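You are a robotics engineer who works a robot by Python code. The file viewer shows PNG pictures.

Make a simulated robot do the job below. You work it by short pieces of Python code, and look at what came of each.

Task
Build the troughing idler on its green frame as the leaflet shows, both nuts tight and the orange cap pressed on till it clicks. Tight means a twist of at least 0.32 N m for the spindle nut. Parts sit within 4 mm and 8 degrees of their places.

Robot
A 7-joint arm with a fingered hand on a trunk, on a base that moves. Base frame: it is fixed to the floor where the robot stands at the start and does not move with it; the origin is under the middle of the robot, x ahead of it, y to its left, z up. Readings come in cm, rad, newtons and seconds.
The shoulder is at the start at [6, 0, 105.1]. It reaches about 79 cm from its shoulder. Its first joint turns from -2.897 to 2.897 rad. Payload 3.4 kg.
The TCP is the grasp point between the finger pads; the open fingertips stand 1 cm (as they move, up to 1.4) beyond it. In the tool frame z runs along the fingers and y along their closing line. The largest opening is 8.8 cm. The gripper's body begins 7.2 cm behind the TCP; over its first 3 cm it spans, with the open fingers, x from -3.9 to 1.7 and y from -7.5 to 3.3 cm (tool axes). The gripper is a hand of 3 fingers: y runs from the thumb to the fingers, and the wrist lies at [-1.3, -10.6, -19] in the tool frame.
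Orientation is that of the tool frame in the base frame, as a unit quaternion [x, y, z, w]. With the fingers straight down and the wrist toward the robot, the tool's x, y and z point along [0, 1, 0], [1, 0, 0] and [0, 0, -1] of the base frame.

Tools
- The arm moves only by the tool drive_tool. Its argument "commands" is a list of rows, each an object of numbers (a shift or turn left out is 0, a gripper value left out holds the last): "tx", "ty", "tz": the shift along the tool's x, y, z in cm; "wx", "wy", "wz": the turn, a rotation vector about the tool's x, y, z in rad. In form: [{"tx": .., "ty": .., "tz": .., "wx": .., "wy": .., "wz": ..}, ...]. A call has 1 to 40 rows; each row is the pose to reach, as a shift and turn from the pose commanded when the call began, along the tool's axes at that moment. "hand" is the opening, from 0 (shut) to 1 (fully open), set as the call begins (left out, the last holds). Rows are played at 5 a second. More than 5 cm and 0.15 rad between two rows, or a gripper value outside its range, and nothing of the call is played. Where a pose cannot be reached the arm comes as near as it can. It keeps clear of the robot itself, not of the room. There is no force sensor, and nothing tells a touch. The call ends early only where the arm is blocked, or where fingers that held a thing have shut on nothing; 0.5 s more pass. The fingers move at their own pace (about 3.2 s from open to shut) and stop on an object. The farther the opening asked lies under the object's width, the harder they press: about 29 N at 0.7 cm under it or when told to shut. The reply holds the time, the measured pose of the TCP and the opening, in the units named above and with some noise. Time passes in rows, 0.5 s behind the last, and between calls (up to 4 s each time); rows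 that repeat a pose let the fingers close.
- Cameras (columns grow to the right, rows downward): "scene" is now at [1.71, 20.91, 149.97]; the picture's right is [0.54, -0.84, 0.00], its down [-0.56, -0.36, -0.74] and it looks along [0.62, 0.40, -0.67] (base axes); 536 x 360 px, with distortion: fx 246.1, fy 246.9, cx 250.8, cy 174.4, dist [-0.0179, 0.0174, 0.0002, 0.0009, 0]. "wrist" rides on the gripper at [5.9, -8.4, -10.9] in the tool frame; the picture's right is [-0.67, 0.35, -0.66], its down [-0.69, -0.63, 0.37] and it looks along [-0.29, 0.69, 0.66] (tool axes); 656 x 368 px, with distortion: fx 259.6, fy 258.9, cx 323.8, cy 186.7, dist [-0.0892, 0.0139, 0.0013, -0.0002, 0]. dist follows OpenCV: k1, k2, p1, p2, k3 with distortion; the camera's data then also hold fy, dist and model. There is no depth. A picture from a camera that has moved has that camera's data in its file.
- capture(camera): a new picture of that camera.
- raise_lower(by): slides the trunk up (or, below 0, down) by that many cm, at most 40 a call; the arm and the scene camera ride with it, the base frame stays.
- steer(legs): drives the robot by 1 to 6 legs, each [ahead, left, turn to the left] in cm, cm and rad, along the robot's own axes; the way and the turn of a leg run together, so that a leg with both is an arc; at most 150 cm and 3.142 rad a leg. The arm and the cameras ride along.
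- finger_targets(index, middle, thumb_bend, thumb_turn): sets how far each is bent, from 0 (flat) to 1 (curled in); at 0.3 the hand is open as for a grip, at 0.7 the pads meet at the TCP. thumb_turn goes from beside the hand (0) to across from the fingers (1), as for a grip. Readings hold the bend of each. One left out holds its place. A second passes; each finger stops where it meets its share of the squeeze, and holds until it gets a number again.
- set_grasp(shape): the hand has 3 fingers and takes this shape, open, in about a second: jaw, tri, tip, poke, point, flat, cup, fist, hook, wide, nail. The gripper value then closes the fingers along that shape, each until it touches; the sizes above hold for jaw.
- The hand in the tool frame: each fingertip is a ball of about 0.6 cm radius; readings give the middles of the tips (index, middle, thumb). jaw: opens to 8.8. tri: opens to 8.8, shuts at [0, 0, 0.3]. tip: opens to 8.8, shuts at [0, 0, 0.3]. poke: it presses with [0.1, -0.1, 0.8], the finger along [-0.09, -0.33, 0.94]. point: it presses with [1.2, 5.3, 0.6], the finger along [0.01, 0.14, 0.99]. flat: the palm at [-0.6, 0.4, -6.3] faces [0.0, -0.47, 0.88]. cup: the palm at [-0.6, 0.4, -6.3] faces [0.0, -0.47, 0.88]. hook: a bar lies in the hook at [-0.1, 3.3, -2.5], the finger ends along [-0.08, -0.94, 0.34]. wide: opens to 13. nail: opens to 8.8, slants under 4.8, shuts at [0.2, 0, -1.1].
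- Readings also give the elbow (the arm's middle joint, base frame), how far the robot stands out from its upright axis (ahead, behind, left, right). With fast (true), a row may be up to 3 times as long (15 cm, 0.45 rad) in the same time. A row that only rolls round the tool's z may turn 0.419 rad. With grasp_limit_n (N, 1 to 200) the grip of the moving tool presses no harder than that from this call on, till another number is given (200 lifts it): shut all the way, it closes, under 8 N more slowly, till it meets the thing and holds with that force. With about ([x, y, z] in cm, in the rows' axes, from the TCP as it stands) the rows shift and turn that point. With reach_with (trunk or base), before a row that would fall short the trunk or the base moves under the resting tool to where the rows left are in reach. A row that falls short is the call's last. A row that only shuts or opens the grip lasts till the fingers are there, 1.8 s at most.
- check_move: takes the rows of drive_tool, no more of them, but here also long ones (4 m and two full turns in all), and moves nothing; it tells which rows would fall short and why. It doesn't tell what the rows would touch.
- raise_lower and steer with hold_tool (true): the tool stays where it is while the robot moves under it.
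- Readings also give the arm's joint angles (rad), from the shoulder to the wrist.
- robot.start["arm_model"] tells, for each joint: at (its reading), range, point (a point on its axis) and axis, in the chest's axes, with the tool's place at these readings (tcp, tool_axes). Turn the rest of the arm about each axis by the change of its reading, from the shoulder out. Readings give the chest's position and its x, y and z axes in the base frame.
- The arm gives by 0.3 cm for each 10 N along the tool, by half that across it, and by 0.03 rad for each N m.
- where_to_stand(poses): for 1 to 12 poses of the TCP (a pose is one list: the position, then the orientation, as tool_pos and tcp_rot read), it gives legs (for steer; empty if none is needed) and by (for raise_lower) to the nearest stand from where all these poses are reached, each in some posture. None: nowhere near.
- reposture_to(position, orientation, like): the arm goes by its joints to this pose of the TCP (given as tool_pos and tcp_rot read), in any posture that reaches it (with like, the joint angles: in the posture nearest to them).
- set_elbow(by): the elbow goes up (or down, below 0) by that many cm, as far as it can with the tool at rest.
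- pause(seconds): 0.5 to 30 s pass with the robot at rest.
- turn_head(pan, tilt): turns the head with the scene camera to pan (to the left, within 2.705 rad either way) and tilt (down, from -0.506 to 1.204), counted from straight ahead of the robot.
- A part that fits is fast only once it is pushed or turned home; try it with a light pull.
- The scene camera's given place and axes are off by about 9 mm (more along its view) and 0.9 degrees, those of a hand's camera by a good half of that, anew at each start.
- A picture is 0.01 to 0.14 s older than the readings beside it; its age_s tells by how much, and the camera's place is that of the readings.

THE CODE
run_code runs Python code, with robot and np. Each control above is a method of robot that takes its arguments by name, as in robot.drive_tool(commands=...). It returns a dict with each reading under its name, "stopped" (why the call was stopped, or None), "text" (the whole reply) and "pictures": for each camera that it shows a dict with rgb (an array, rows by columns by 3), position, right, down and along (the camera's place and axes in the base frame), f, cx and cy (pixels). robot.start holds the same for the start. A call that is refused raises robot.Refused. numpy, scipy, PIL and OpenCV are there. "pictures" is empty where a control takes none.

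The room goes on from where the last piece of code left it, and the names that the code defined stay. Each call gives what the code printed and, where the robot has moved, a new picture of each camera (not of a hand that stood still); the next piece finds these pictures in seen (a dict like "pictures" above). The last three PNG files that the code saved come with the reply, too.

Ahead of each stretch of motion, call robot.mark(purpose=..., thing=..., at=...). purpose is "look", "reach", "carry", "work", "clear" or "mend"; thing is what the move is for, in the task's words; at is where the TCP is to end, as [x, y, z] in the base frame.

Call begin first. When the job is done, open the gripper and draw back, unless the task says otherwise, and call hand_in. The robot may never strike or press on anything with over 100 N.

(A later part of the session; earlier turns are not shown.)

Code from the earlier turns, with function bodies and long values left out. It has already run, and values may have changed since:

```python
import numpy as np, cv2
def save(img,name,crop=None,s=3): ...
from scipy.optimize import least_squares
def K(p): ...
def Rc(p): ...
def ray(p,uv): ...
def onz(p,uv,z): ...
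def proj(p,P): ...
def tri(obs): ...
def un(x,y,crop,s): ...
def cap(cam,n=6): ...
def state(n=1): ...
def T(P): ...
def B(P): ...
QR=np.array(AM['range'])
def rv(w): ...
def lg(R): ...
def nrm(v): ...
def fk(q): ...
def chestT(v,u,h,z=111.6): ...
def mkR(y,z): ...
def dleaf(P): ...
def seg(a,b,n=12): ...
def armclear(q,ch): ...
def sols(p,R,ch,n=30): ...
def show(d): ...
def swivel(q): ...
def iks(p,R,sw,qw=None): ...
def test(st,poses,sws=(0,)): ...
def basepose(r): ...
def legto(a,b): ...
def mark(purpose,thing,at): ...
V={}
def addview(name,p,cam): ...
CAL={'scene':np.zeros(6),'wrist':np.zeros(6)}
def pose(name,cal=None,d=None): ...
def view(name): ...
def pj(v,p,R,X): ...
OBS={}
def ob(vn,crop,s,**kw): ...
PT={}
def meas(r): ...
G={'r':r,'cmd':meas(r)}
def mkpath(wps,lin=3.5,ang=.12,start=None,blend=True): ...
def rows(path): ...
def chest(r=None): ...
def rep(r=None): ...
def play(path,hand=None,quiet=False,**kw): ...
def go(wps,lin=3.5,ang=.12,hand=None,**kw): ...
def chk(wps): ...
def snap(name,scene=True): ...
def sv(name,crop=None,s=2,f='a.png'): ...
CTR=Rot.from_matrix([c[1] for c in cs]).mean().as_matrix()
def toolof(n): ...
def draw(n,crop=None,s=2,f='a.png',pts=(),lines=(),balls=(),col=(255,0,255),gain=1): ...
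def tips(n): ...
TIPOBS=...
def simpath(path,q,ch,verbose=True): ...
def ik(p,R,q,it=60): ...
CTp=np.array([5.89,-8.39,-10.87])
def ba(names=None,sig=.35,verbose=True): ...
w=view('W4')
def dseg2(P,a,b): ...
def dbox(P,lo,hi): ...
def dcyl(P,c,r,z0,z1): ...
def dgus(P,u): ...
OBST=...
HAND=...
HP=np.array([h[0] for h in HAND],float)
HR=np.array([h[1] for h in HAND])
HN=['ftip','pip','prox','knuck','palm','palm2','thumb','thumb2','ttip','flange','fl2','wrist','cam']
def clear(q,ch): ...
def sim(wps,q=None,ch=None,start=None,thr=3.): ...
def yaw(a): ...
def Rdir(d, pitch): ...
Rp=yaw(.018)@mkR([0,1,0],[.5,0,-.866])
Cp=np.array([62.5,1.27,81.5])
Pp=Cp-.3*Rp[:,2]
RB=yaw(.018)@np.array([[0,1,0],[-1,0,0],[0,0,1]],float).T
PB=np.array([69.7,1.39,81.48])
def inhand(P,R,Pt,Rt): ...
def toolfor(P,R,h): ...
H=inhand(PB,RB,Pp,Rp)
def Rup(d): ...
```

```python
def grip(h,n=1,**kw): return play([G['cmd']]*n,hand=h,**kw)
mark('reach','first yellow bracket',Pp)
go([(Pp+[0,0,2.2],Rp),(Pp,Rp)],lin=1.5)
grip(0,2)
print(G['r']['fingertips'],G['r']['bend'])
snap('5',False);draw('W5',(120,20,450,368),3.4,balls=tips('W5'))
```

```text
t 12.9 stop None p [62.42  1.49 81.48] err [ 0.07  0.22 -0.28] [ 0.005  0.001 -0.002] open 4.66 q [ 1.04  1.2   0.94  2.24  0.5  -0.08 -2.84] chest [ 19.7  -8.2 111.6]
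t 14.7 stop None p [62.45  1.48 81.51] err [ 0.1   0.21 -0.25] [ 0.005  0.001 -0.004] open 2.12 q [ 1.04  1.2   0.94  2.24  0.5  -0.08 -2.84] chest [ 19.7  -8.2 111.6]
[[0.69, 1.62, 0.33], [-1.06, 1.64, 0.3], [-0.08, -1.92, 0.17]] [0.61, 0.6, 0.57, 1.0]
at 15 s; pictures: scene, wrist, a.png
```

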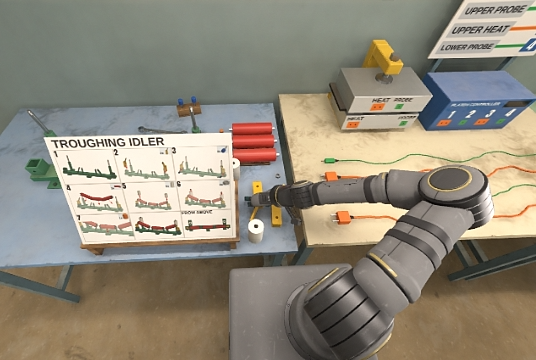

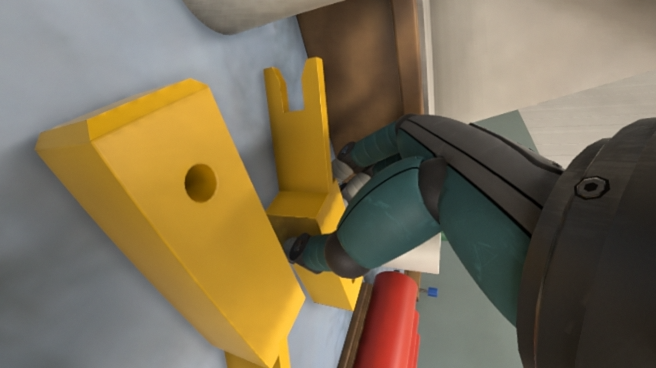

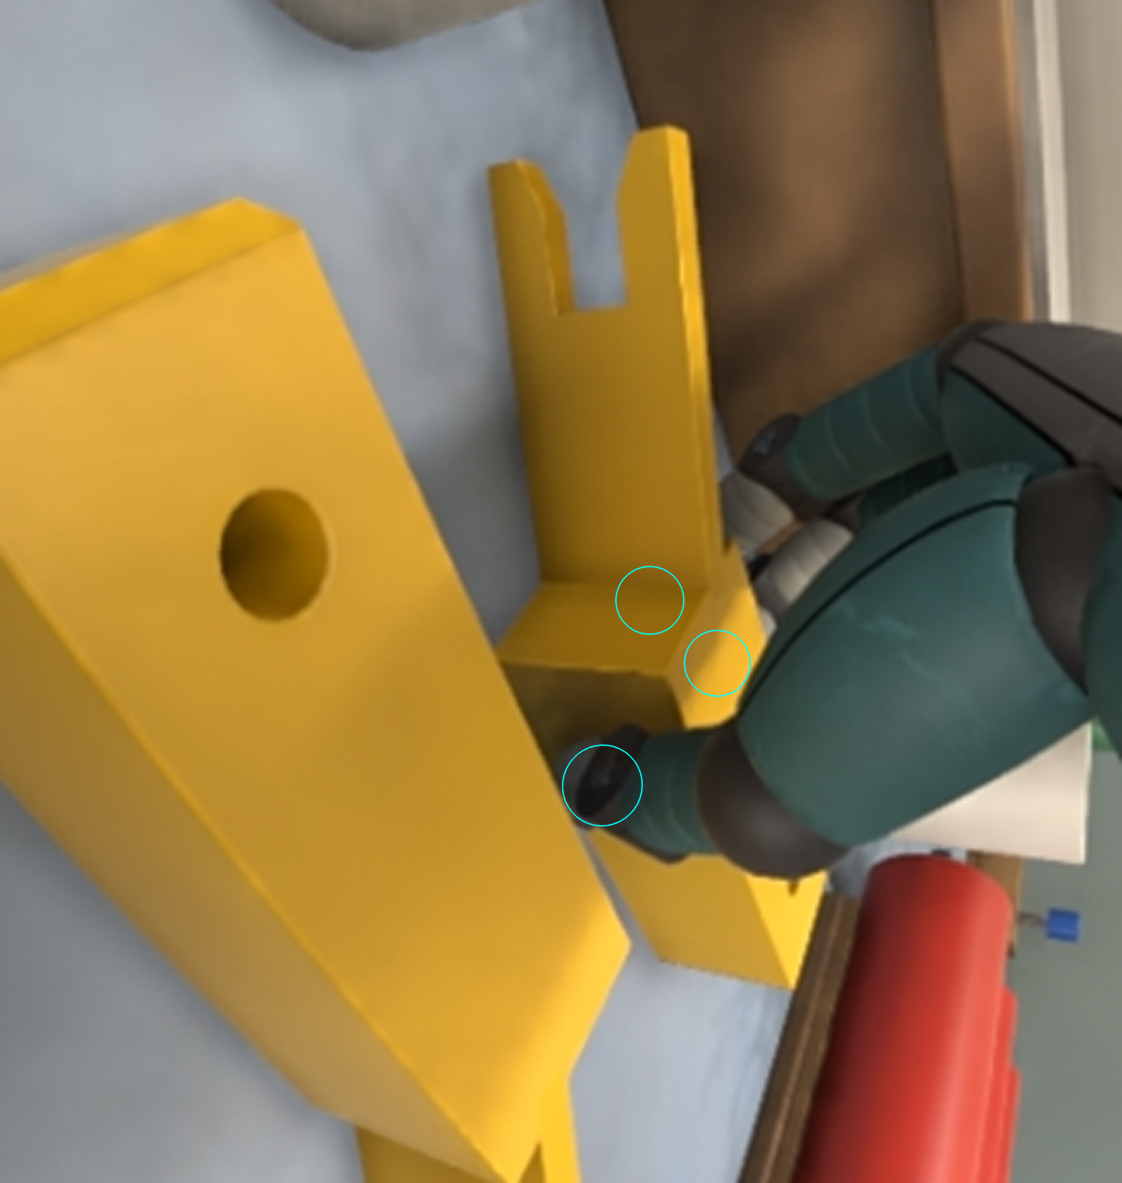

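```python
def fitpose(obs,P0,R0,prior=None,quiet=False):
    # obs: (view, model point, uv)
    def f(x):
        R=rv(x[3:])@R0
        r=np.concatenate([pj(V[n],*pose(n),x[:3]+R@np.array(m,float))[0]-uv for n,m,uv in obs])
        return r if prior is None else np.r_[r,.3*(x-np.r_[P0,0,0,0])/prior]
    s=least_squares(f,np.r_[P0,0,0,0],loss='soft_l1')
    if not quiet: print('res',np.round(s.fun[:2*len(obs)],1),'sd',.3*np.sqrt(np.diag(np.linalg.pinv(s.jac.T@s.jac))),'\n P',s.x[:3],'rot',s.x[3:])
    return s.x[:3],rv(s.x[3:])@R0
h=1.48;LB=9.08
BM=dict(tb_p=(-h,LB,h),ta_p=(h,LB,h),tb_m=(-h,LB,-h),ta_m=(h,LB,-h),ro_m=(.19,LB,-h),ro_p=(.19,LB,h),to_m=(3,14.82,-h),to_p=(3,14.82,h),ti_p=(3.47,14.57,h),ti_m=(3.47,14.57,-h),fb_m=(-h,.3,-h),fb_p=(-h,.3,h),fa_p=(h,.3,h),fa_m=(h,.3,-h),h_p=(0,2.15,h),h_m=(0,2.15,-h))
def mo(n,M,crop,s,**kw): return [(n,M[k],un(*xy,crop,s)) for k,xy in kw.items()]
o=mo('W4',BM,(0,0),3.5,tb_p=(762,600),tb_m=(628,602),h_p=(989,839),ta_p=(875,484),fa_p=(1053,840),fb_m=(878,936),to_p=(764,72),ti_p=(793,84),to_m=(625,130),ro_p=(828,528))
fitpose(o,PB,RB)
o=mo('W5',BM,(120,20),3.4,tb_p=(668,673),ta_p=(735,540),ro_m=(541,582),ro_p=(708,586),to_m=(488,167),to_p=(668,124),ti_p=(686,132),fb_m=(660,958),fb_p=(793,988))
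P5,R5=fitpose(o,PB,RB)
H=inhand(P5,R5,*toolof('W5'));print(H)
print([R5.T@(t[0]-P5) for t in tips('W5')])
w=view('W5');print(onz(w,un(274,554,(120,20),3.4),82.95),onz(w,un(632,943,(120,20),3.4),82.95),toolof('W5')[0])
```

```text
res [-0.  -0.5 -0.7 -0.1  0.9 -0.   0.3  0.2  0.1 -0.  -0.8 -0.2 -0.3  0.2 -0.4  0.1  0.4 -0.2  0.6  0.6] sd [0.008 0.018 0.02  0.004 0.002 0.002] 
 P [69.7    1.388 81.551] rot [-0.007 -0.004 -0.001]
res [-0.3 -0.4  0.2 -1.4 -0.4  0.8  0.2  1.   0.3 -0.4  0.  -0.  -0.2  0.4 -0.3 -0.1  0.5 -0.1] sd [0.009 0.018 0.018 0.004 0.002 0.002] 
 P [69.599  1.581 81.488] rot [-0.003 -0.006 -0.   ]
(array([-6.165,  0.007,  3.503]), array([[ 0.004,  0.87 , -0.494],
       [ 1.   , -0.001,  0.008],
       [ 0.006, -0.494, -0.87 ]]))
[array([ 1.623,  7.526, -0.613]), array([1.635, 6.019, 0.278]), array([-1.922,  6.938, -0.121])]
[55.545 -3.955 82.95 ] [62.582 -2.818 82.95 ] [62.51   1.453 81.45 ]
at 15 s; pictures: none, as the robot has not moved
```

```python
d2=np.radians(68);Ps=np.array([66.5,.7,80.]);st=toolfor(Ps,Rup(d2),H)
mark('carry','first yellow bracket',st[0])
wps=[(Pp+[.3,-.3,5],Rp),(st[0]+[0,0,5],rv(.8*lg(st[1]@Rp.T))@Rp),(st[0]+[0,0,1.5],st[1])]
pa=mkpath(wps,2.5,.11)
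print([round(min((p+R@(H[0]+H[1]@np.array(m)))[2] for m in BM.values()),1) for p,R in pa])
play(pa)
snap('6')
def brlines(P,R):
    L=[]
    for n in (-h,h):
        L.append([(-h,.3,n),(-h,LB,n),(.19,LB,n),(3,14.82,n),(3.47,14.57,n),(.96,LB,n),(h,LB,n),(h,.3,n),(-h,.3,n)])
    for b,a in [(-h,.3),(h,.3),(-h,LB),(h,LB),(.19,LB)]: L.append([(b,a,-h),(b,a,h)])
    return [P+np.array(l)@R.T for l in L]
def held(n,H): p,R=toolof(n);return p+R@H[0],R@H[1]
draw('W6',(120,20,450,368),3.4,lines=brlines(*held('W6',H)));draw('S6',(200,120,360,260),7,'b.png',lines=brlines(*held('W6',H)))
```

```text
[np.float64(81.5), np.float64(83.9), np.float64(85.1), np.float64(84.9), np.float64(84.7), np.float64(84.5), np.float64(84.3), np.float64(84.2), np.float64(84.1), np.float64(84.2), np.float64(84.2), np.float64(84.4), np.float64(84.6), np.float64(84.8), np.float64(84.4), np.float64(83.3), np.float64(82.3), np.float64(81.8)]
t 18.9 stop None p [66.62  0.63 88.6 ] err [ 0.12 -0.07  0.01] [-0.002  0.001 -0.002] open 2.0 q [ 0.31  1.43  0.4   0.82  0.51  1.66 -1.05] chest [ 19.8  -8.2 111.6]
at 19 s; pictures: scene, wrist, a.png, b.png
```

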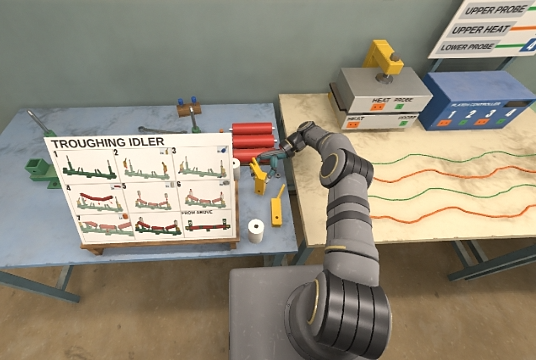

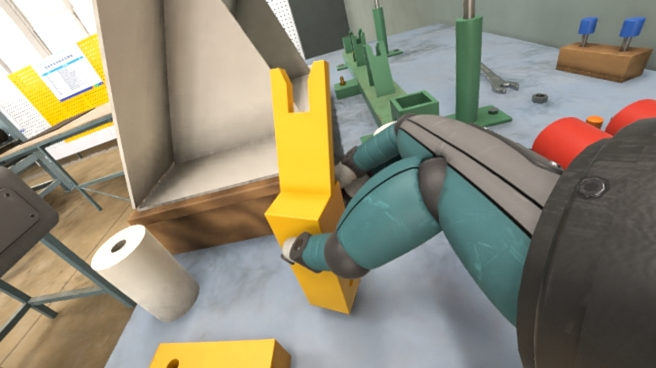

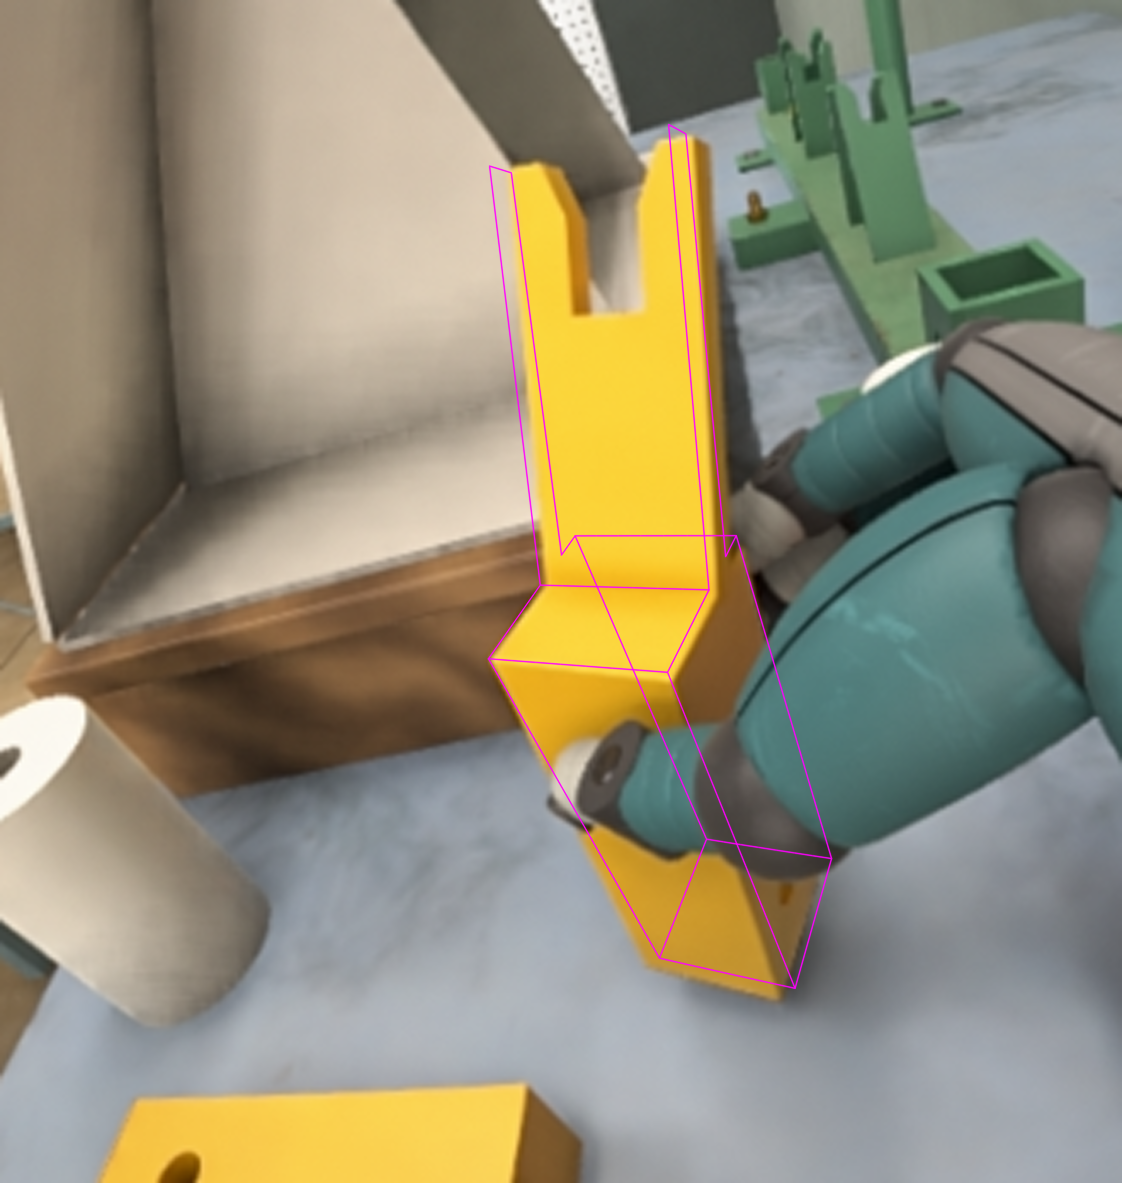

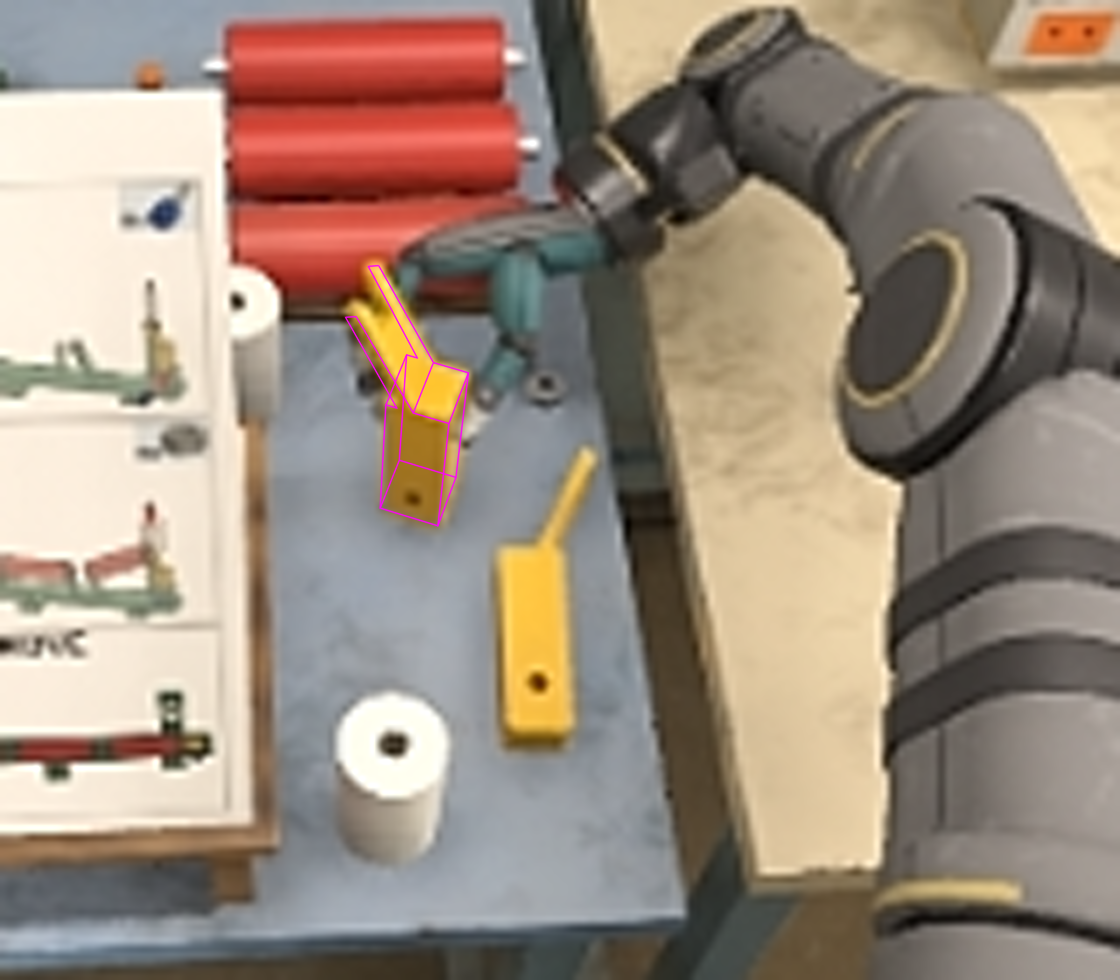

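```python
o=mo('W6',BM,(120,20),3.4,tb_p=(668,680),tb_m=(490,657),ro_m=(546,585),ro_p=(715,595),to_m=(510,167),to_p=(693,136),ti_p=(710,146),fb_m=(647,964),fb_p=(781,1000))
P6,R6=fitpose(o,*held('W6',H));H=inhand(P6,R6,*toolof('W6'));print(R6)
sv('W6',(325,0,525,140),7,'a.png');sv('W6',(470,0,656,140),7,'b.png')
```

```text
res [ 0.3 -0.5  0.2  0.1 -0.3  0.4 -0.5  0.9  0.8  0.3 -0.1 -0.4 -0.2 -0.4 -0.1 -0.1  0.1 -0.1] sd [0.016 0.019 0.01  0.002 0.002 0.004] 
 P [66.327  0.519 81.48 ] rot [-0.014  0.033 -0.022]
[[ 0.395  0.036  0.918]
 [ 0.918  0.015 -0.396]
 [-0.028  0.999 -0.027]]
at 19 s; pictures: a.png, b.png
```

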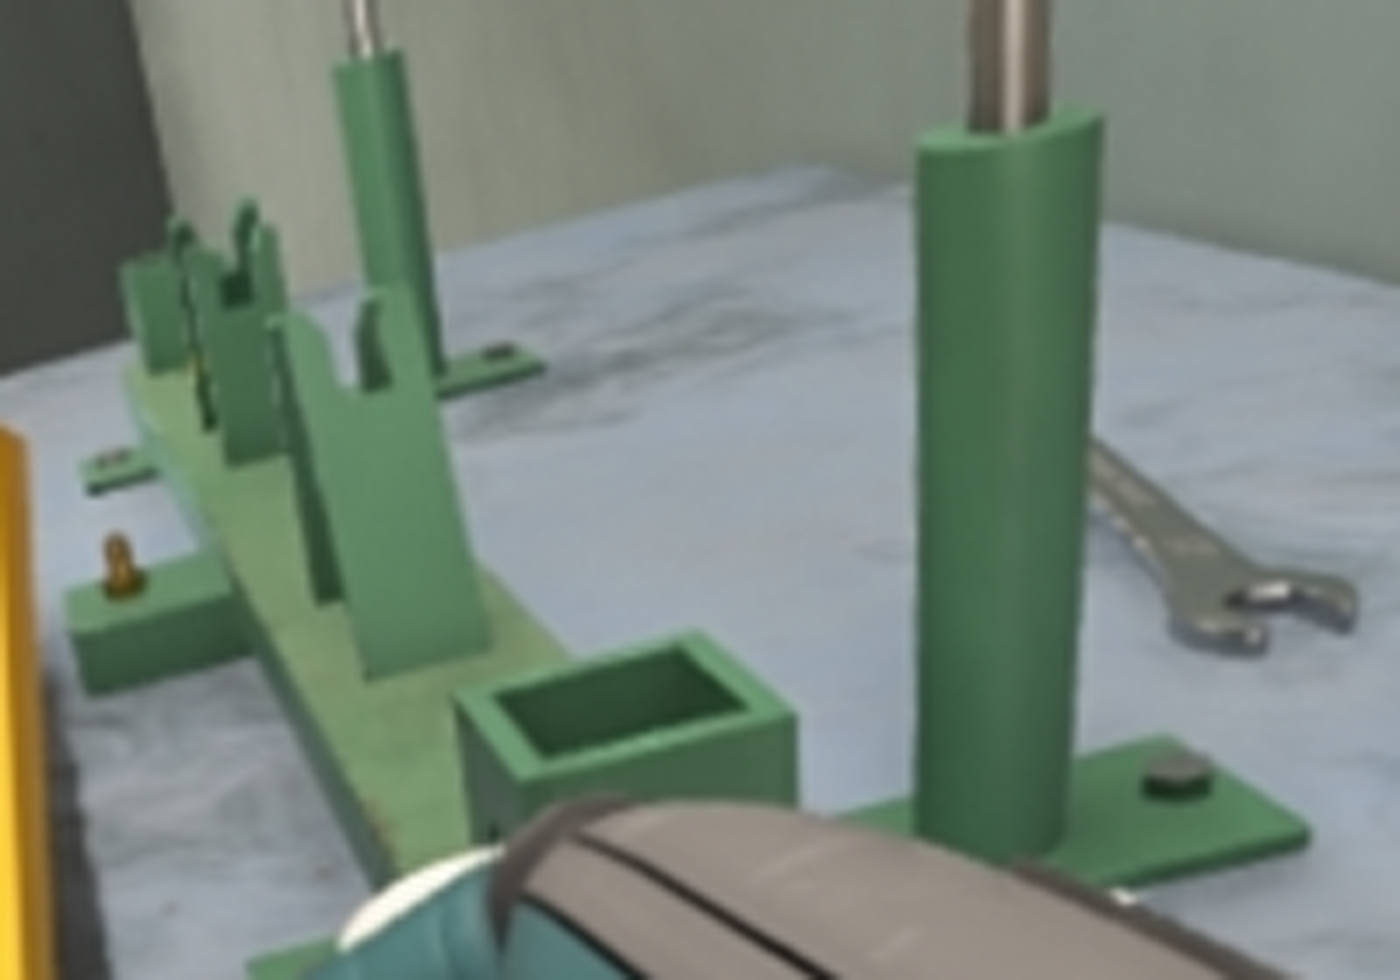

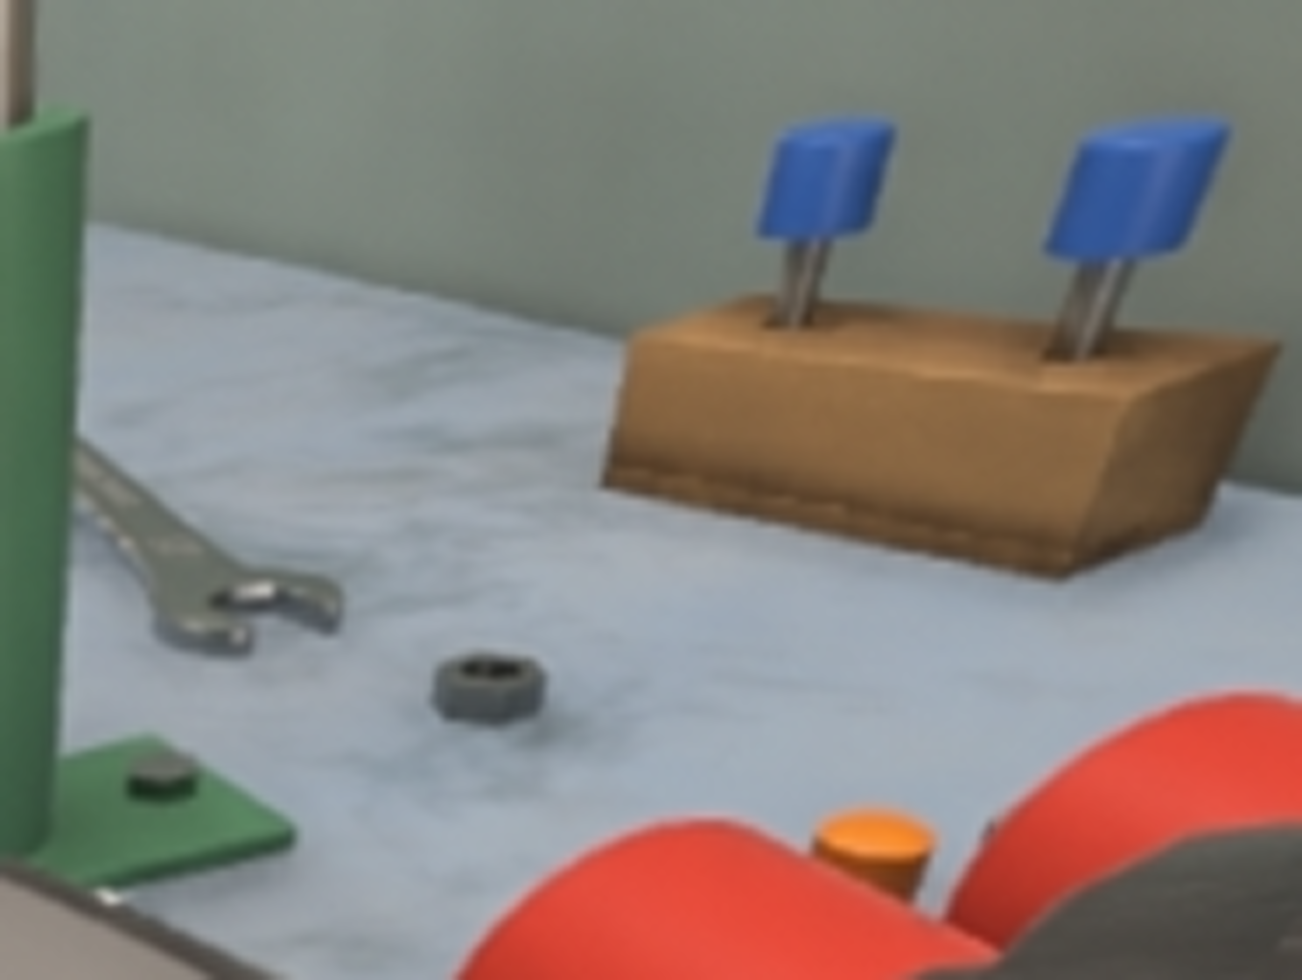

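```python
ob('W6',(325,0),7,skFL=(492,697),skFR=(537,757),skBR=(750,707),skBL=(677,649),boltB=(1177,768),boltL=(113,455),ftBR=(1311,825),nip=(116,537),plRa=(366,681),plRb=(491,647),plLa=(228,466),boltLB=(499,349),ftLB=(546,363))
ob('W6',(470,0),7,p1=(827,179),p2=(1137,189),n2=(492,667))
ob('W3',(220,25),6,nip=(466,287),plRa=(398,612),plRb=(453,678),plLa=(583,297),boltLB=(786,384),ftLB=(783,428))
ba(verbose=['W6'])
P6,R6=fitpose(o,P6,R6,quiet=True);H=inhand(P6,R6,*toolof('W6'));print(P6,toolof('W6')[0]-G['cmd'][0])
st=toolfor(Ps+[0,0,-.08],Rup(d2),H)
mark('carry','first yellow bracket',st[0])
go([st],lin=.6)
mark('clear','first yellow bracket',st[0])
grip(.8)
snap('7');draw('W7',(120,20,450,368),3.4,lines=brlines(Ps,Rup(d2)))
```

```text
scene [-0.168  0.171  0.696 -0.     0.017 -0.012] wrist [ 0.426  0.63   0.181 -0.01  -0.001  0.005] sd [0.038 0.037 0.065 0.001 0.002 0.002]
{'S0': 0.26, 'S2': 0.24, 'W0': 0.19, 'W2': 0.2, 'W3': 0.17, 'W4': 0.1, 'W6': 0.12, 'tips': 0.52}
bad []
p1 [108.87  31.3   86.61]; p2 [110.33  26.04  86.57]; boltL [72.41 72.31 80.92]; boltB [89.38 22.33 81.11]; n2 [96.69 23.45 81.02]; skFL [75.72 18.78 87.2 ]; skFR [75.68 15.74 87.34]; skBR [78.8  15.77 87.27]; skBL [78.77 18.86 87.18]; ftBR [90.6  19.97 80.61]; nip [71.19 47.13 84.01]; plRa [75.77 32.46 82.99]; plRb [78.61 32.03 83.17]; plLa [75.65 55.6  83.17]; boltLB [89.11 72.47 80.94]; ftLB [90.31 69.88 80.48]; 
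[66.385  0.444 81.524] [ 0.152 -0.042  0.067]
t 20.4 stop None p [66.65  0.85 87.17] err [0.15 0.07 0.11] [ 0.003  0.    -0.004] open 2.0 q [ 0.3   1.49  0.4   0.75  0.5   1.67 -1.09] chest [ 19.7  -8.2 111.6]
t 22.0 stop None p [66.71  0.79 86.89] err [ 0.21  0.01 -0.17] [ 0.003  0.    -0.004] open 6.92 q [ 0.3   1.49  0.4   0.75  0.5   1.67 -1.09] chest [ 19.8  -8.2 111.6]
at 22 s; pictures: scene, wrist, a.png
```

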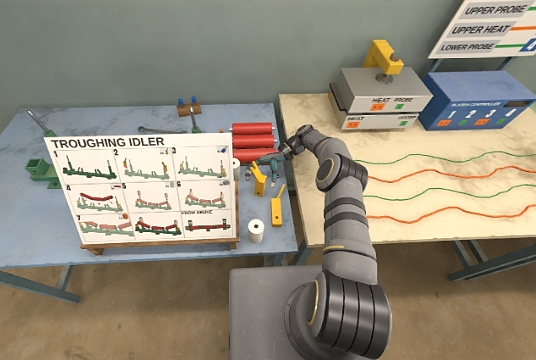

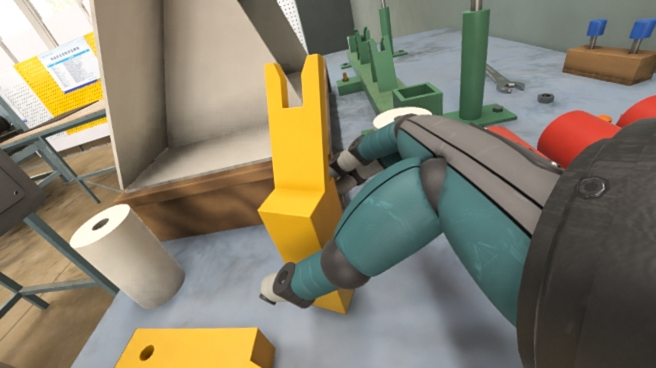

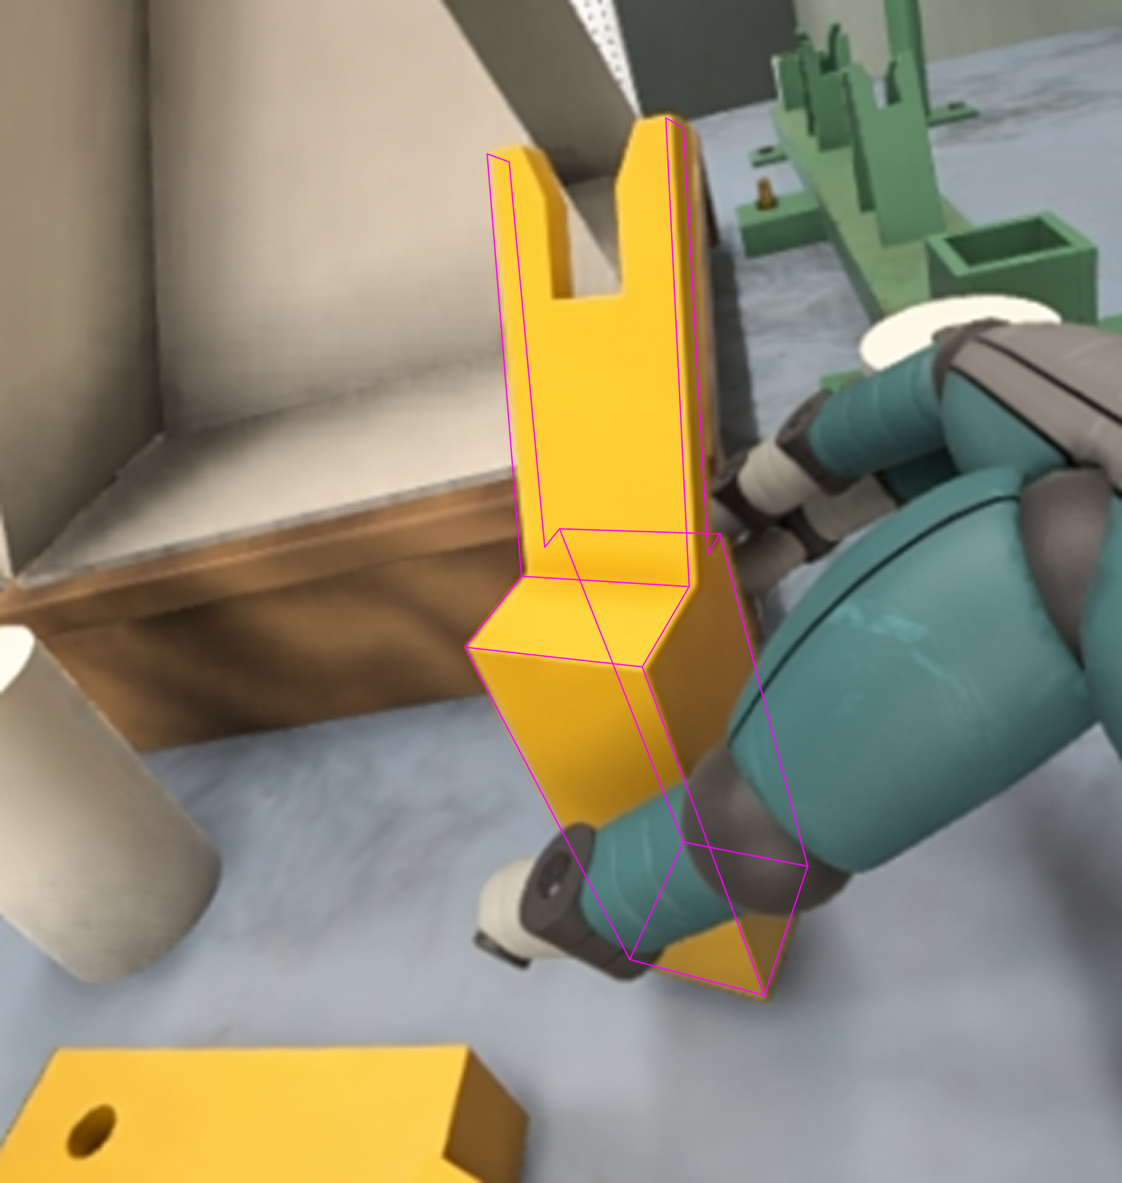

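```python
pit=.76
Rg=Rdir(d2,pit);Ri=Rdir(np.pi/2,pit);Pg=Ps+[0,0,7.2]-.3*Rg[:,2]
sim([(Pg,Rg)])
mark('reach','first yellow bracket',Pg)
go([(Pg,Rg)],ang=.1)
snap('8',False);draw('W8',(120,20,450,368),3.4,lines=brlines(Ps,Rup(d2)),balls=tips('W8'))
```

```text
0 [66.4  0.5 87.4] [ 0.74  0.82  0.64  2.38  2.81  0.72 -2.59] sw 0.51 dq 0.30  {}
t 26.1 stop None p [66.43  0.52 87.45] err [0.01 0.03 0.04] [ 0.002 -0.001 -0.002] open 6.92 q [ 0.65  0.78  0.56  2.37  2.78  0.74 -2.49] chest [ 19.6  -8.2 111.6]
at 26 s; pictures: scene, wrist, a.png
```

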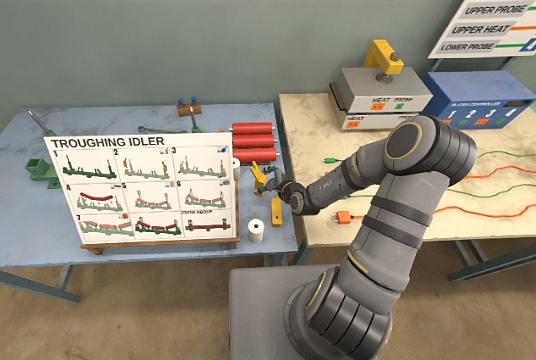

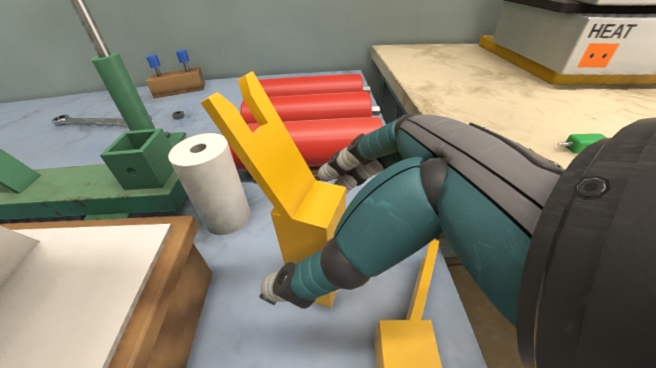

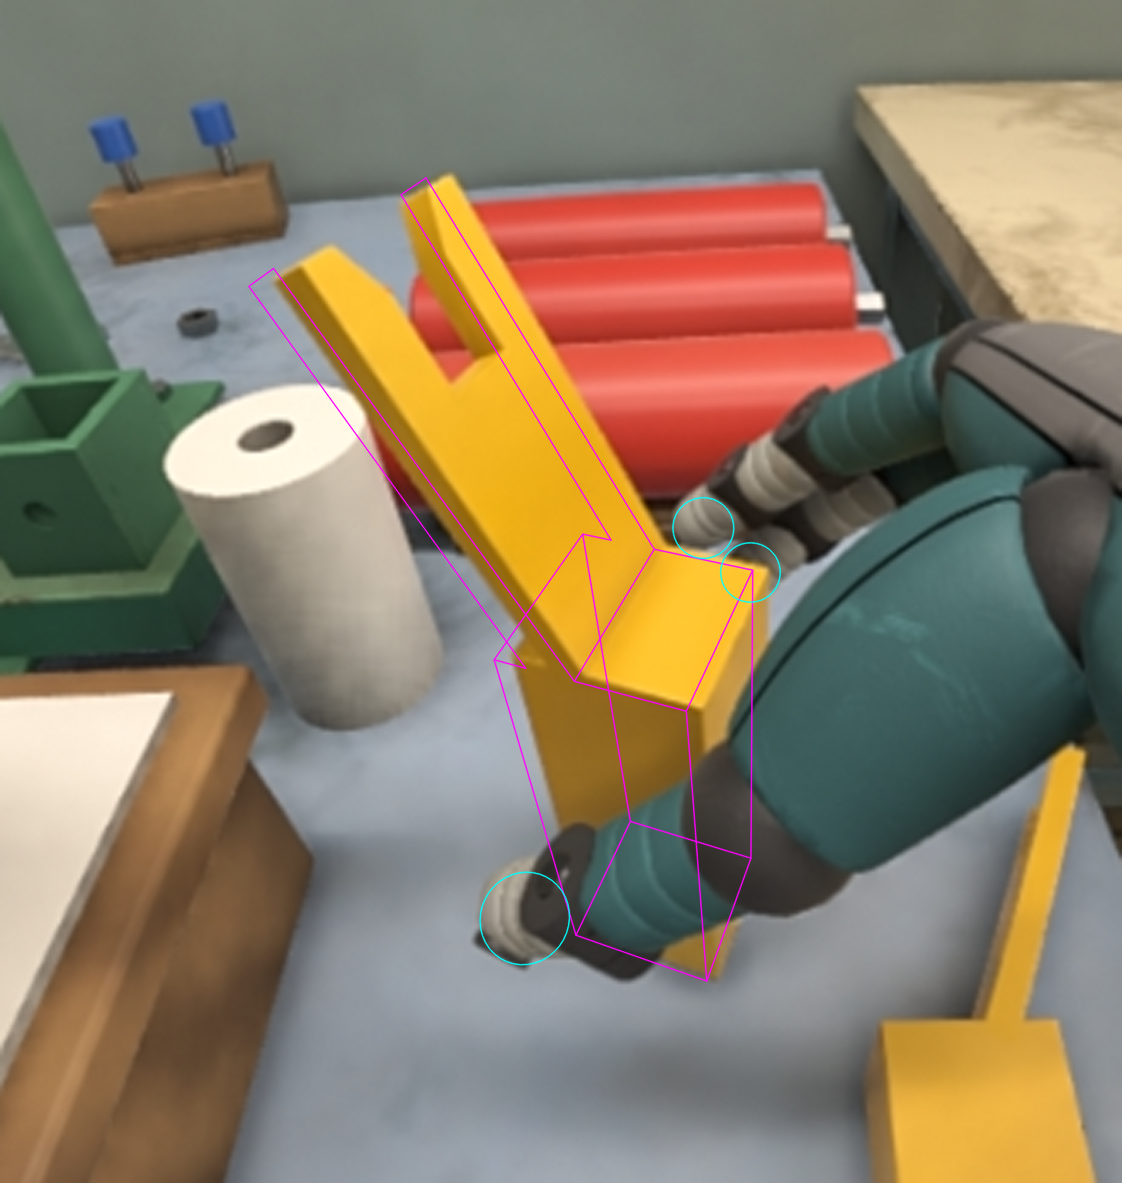

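```python
grip(0,2)
snap('9',False);sv('W9',(80,40,380,320),4.2)
```

```text
t 28.8 stop None p [66.48  0.53 87.49] err [0.07 0.03 0.08] [ 0.002 -0.001 -0.002] open 2.08 q [ 0.65  0.78  0.56  2.37  2.78  0.74 -2.49] chest [ 19.7  -8.2 111.6]
at 29 s; pictures: scene, wrist, a.png
```

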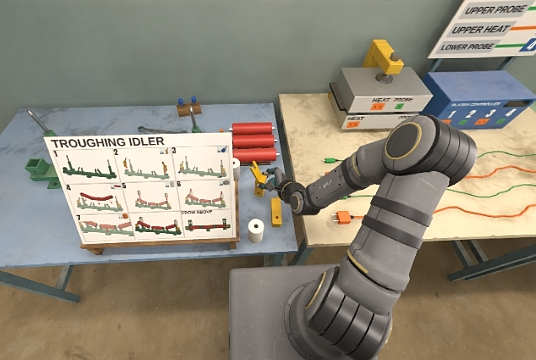

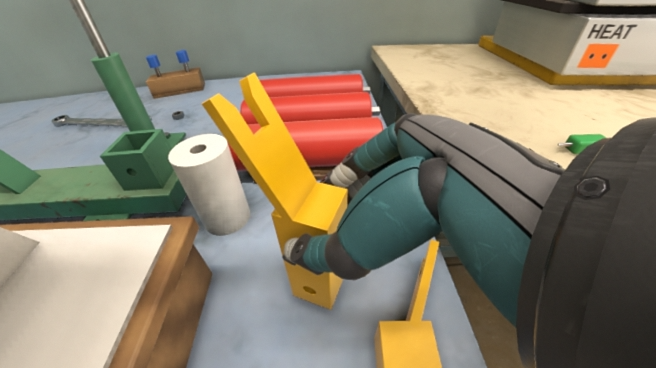

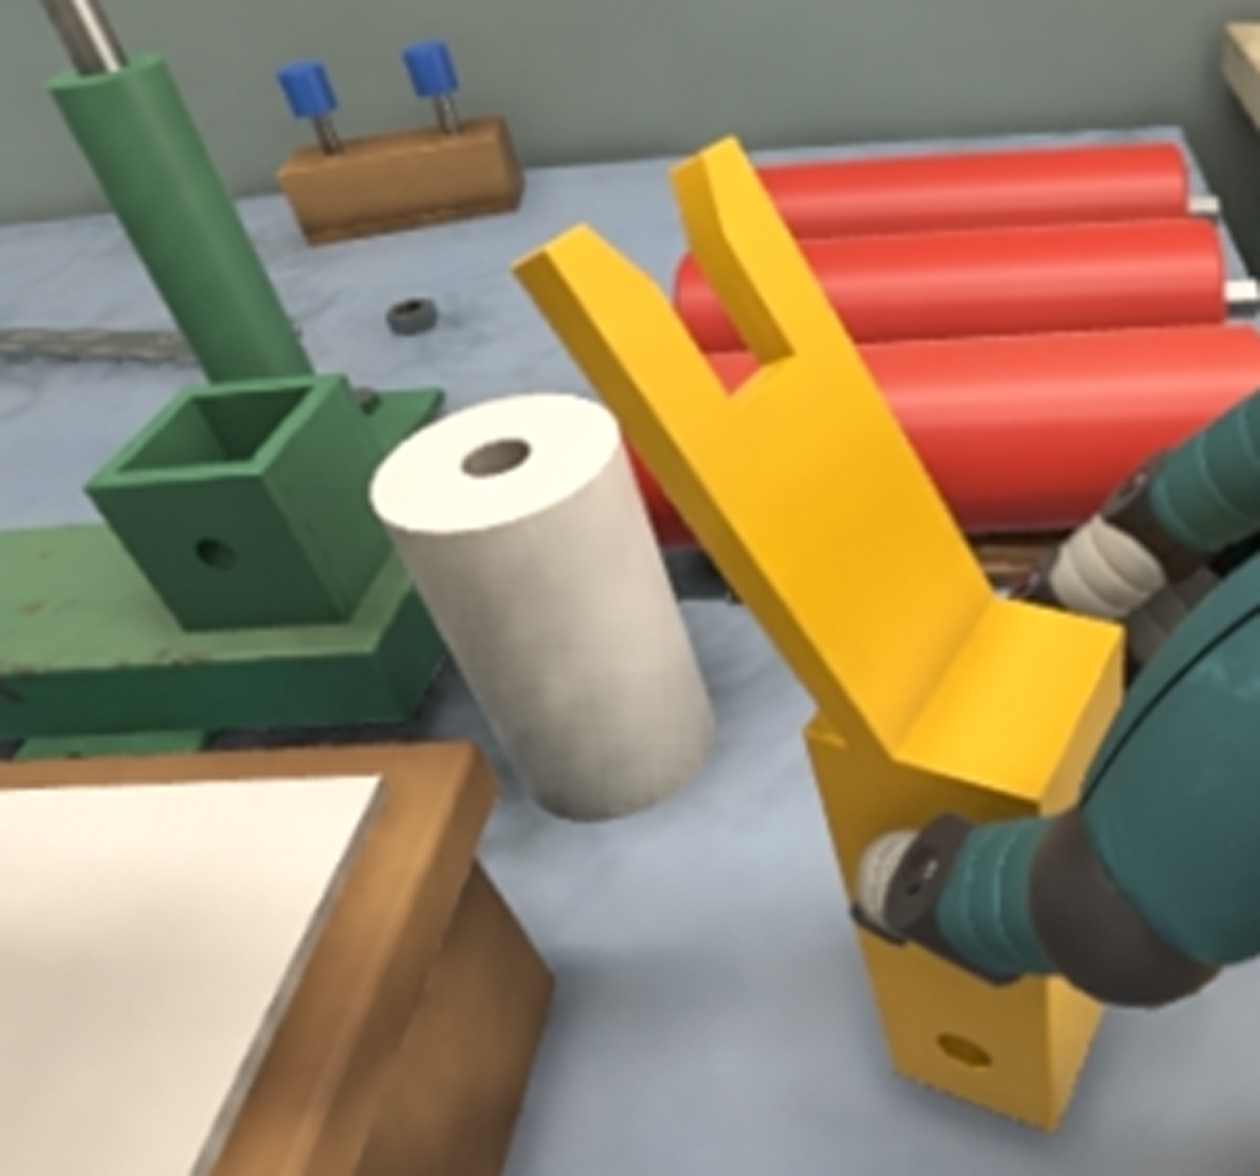

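```python
ob('W9',(80,40),4.2,skFL=(119,473),skFR=(250,460),skBR=(314,387),skBL=(197,398),w2=(496,457),p1=(307,89),p2=(431,69),n2=(411,306),ftBR=(444,390),whBR=(382,776),stF=(556,984),tBR=(1181,126),skH=(215,552),skFLo=(86,489),skFRo=(262,473),skBRo=(345,375),skFLb=(186,630),skFRb=(345,621),bmFR=(375,653))
ob('W2',(30,50),8,skH=(496,360),skFLo=(427,254),skFRo=(569,377),skBRo=(721,300),skFRb=(561,473),bmFR=(557,524))
ob('W6',(325,0),7,skFLo=(452,694),skFRo=(520,782),skBRo=(797,712))
ba(verbose=['W9']);print(V['W9']['d'])
o=mo('W9',BM,(80,40),4.2,ti_m=(512,268),to_m=(546,248),to_p=(733,135),ro_m=(895,759),ro_p=(996,598),tb_m=(1040,800),tb_p=(1124,625),ta_m=(806,733),fa_m=(896,1073),fb_m=(1056,1133),h_m=(964,1049))
P9,R9=fitpose(o,Ps,Rup(d2));H=inhand(P9,R9,*toolof('W9'))
SKR=np.mean([PT[k] for k in('skFL','skFR','skBR','skBL')],0);print(SKR)
FY=.004  # frame yaw
hov=toolfor([SKR[0],SKR[1],88.4],Rup(np.pi/2+FY),H)
wps=[(Pg+[1,0,6],Rg),((76.5,2.5,97.3),Rdir(1.45,pit)),(hov[0]+[0,-2,1.4],hov[1]),hov]
sim(wps+[(hov[0]-[0,0,5.4],hov[1])])
```

```text
scene [-0.167  0.174  0.694 -0.     0.017 -0.012] wrist [ 0.406  0.612  0.141 -0.011 -0.     0.005] sd [0.032 0.034 0.062 0.001 0.001 0.001]
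{'S0': 0.26, 'S2': 0.24, 'W0': 0.23, 'W2': 0.23, 'W3': 0.18, 'W4': 0.12, 'W6': 0.13, 'W9': 0.18, 'tips': 0.58}
bad []
tBR [114.94  -9.36  80.27]; p1 [108.84  31.25  86.63]; p2 [110.26  25.94  86.6 ]; w2 [73.85  9.32 88.11]; whBR [66.86  8.89 87.39]; n2 [96.62 23.31 81.08]; skFL [75.71 18.71 87.21]; skFR [75.67 15.63 87.33]; skBR [78.79 15.74 87.24]; skBL [78.74 18.7  87.22]; ftBR [90.56 19.83 80.61]; stF [67.83  9.16 80.08]; skH [75.28 17.28 85.32]; skFLo [75.17 19.13 87.24]; skFRo [75.24 15.15 87.24]; skBRo [79.34 15.28 87.19]; skFRb [75.36 15.31 83.09]; bmFR [74.44 14.31 82.87]; 
[-0.086 -0.052 -0.052  0.    -0.001  0.   ]
res [ 0.3  0.  -0.4 -0.3 -0.5  0.5  1.6  0.2  1.4  0.  -0.1 -0.1 -0.2  0.3 -0.6 -0.4 -0.3 -0.3 -0.2 -0.2  0.1  0.5] sd [0.015 0.015 0.01  0.002 0.002 0.004] 
 P [66.467  0.519 80.097] rot [ 0.002  0.003 -0.023]
[77.227 17.192 87.25 ]
0 [67.4  0.5 93.4] [ 0.74  0.54  0.7   2.42  2.78  0.58 -2.34] sw 0.34 dq 0.05  {}
1 [76.5  2.5 97.3] [ 0.95  0.95  1.08  1.92  2.19  0.01 -2.18] sw 0.80 dq 0.11  {}
2 [77.3 15.3 97.1] [ 0.51  0.94  0.93  1.73  2.27  0.03 -2.14] sw 0.71 dq 0.05  {}
3 [77.3 17.3 95.7] [ 0.38  0.93  0.82  1.71  2.32  0.09 -2.11] sw 0.63 dq 0.07  {}
4 [77.3 17.3 90.3] [ 0.29  1.03  0.69  1.66  2.34  0.21 -2.15] sw 0.59 dq 0.04  {}
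at 29 s; pictures: none, as the robot has not moved
```

```python
mark('carry','first yellow bracket',hov[0]-[0,0,5.4])
go(wps,lin=3)
snap('10');sv('W10',(190,60,440,368),4.2);sv('S10',(120,60,400,260),4.5,'b.png')
```

```text
t 31.7 stop None p [77.38 17.25 95.6 ] err [ 0.04 -0.05 -0.08] [-0.005  0.001 -0.002] open 1.97 q [ 0.36  0.91  0.78  1.7   2.16  0.11 -1.92] chest [ 19.8  -8.1 111.6]
at 32 s; pictures: scene, wrist, a.png, b.png
```

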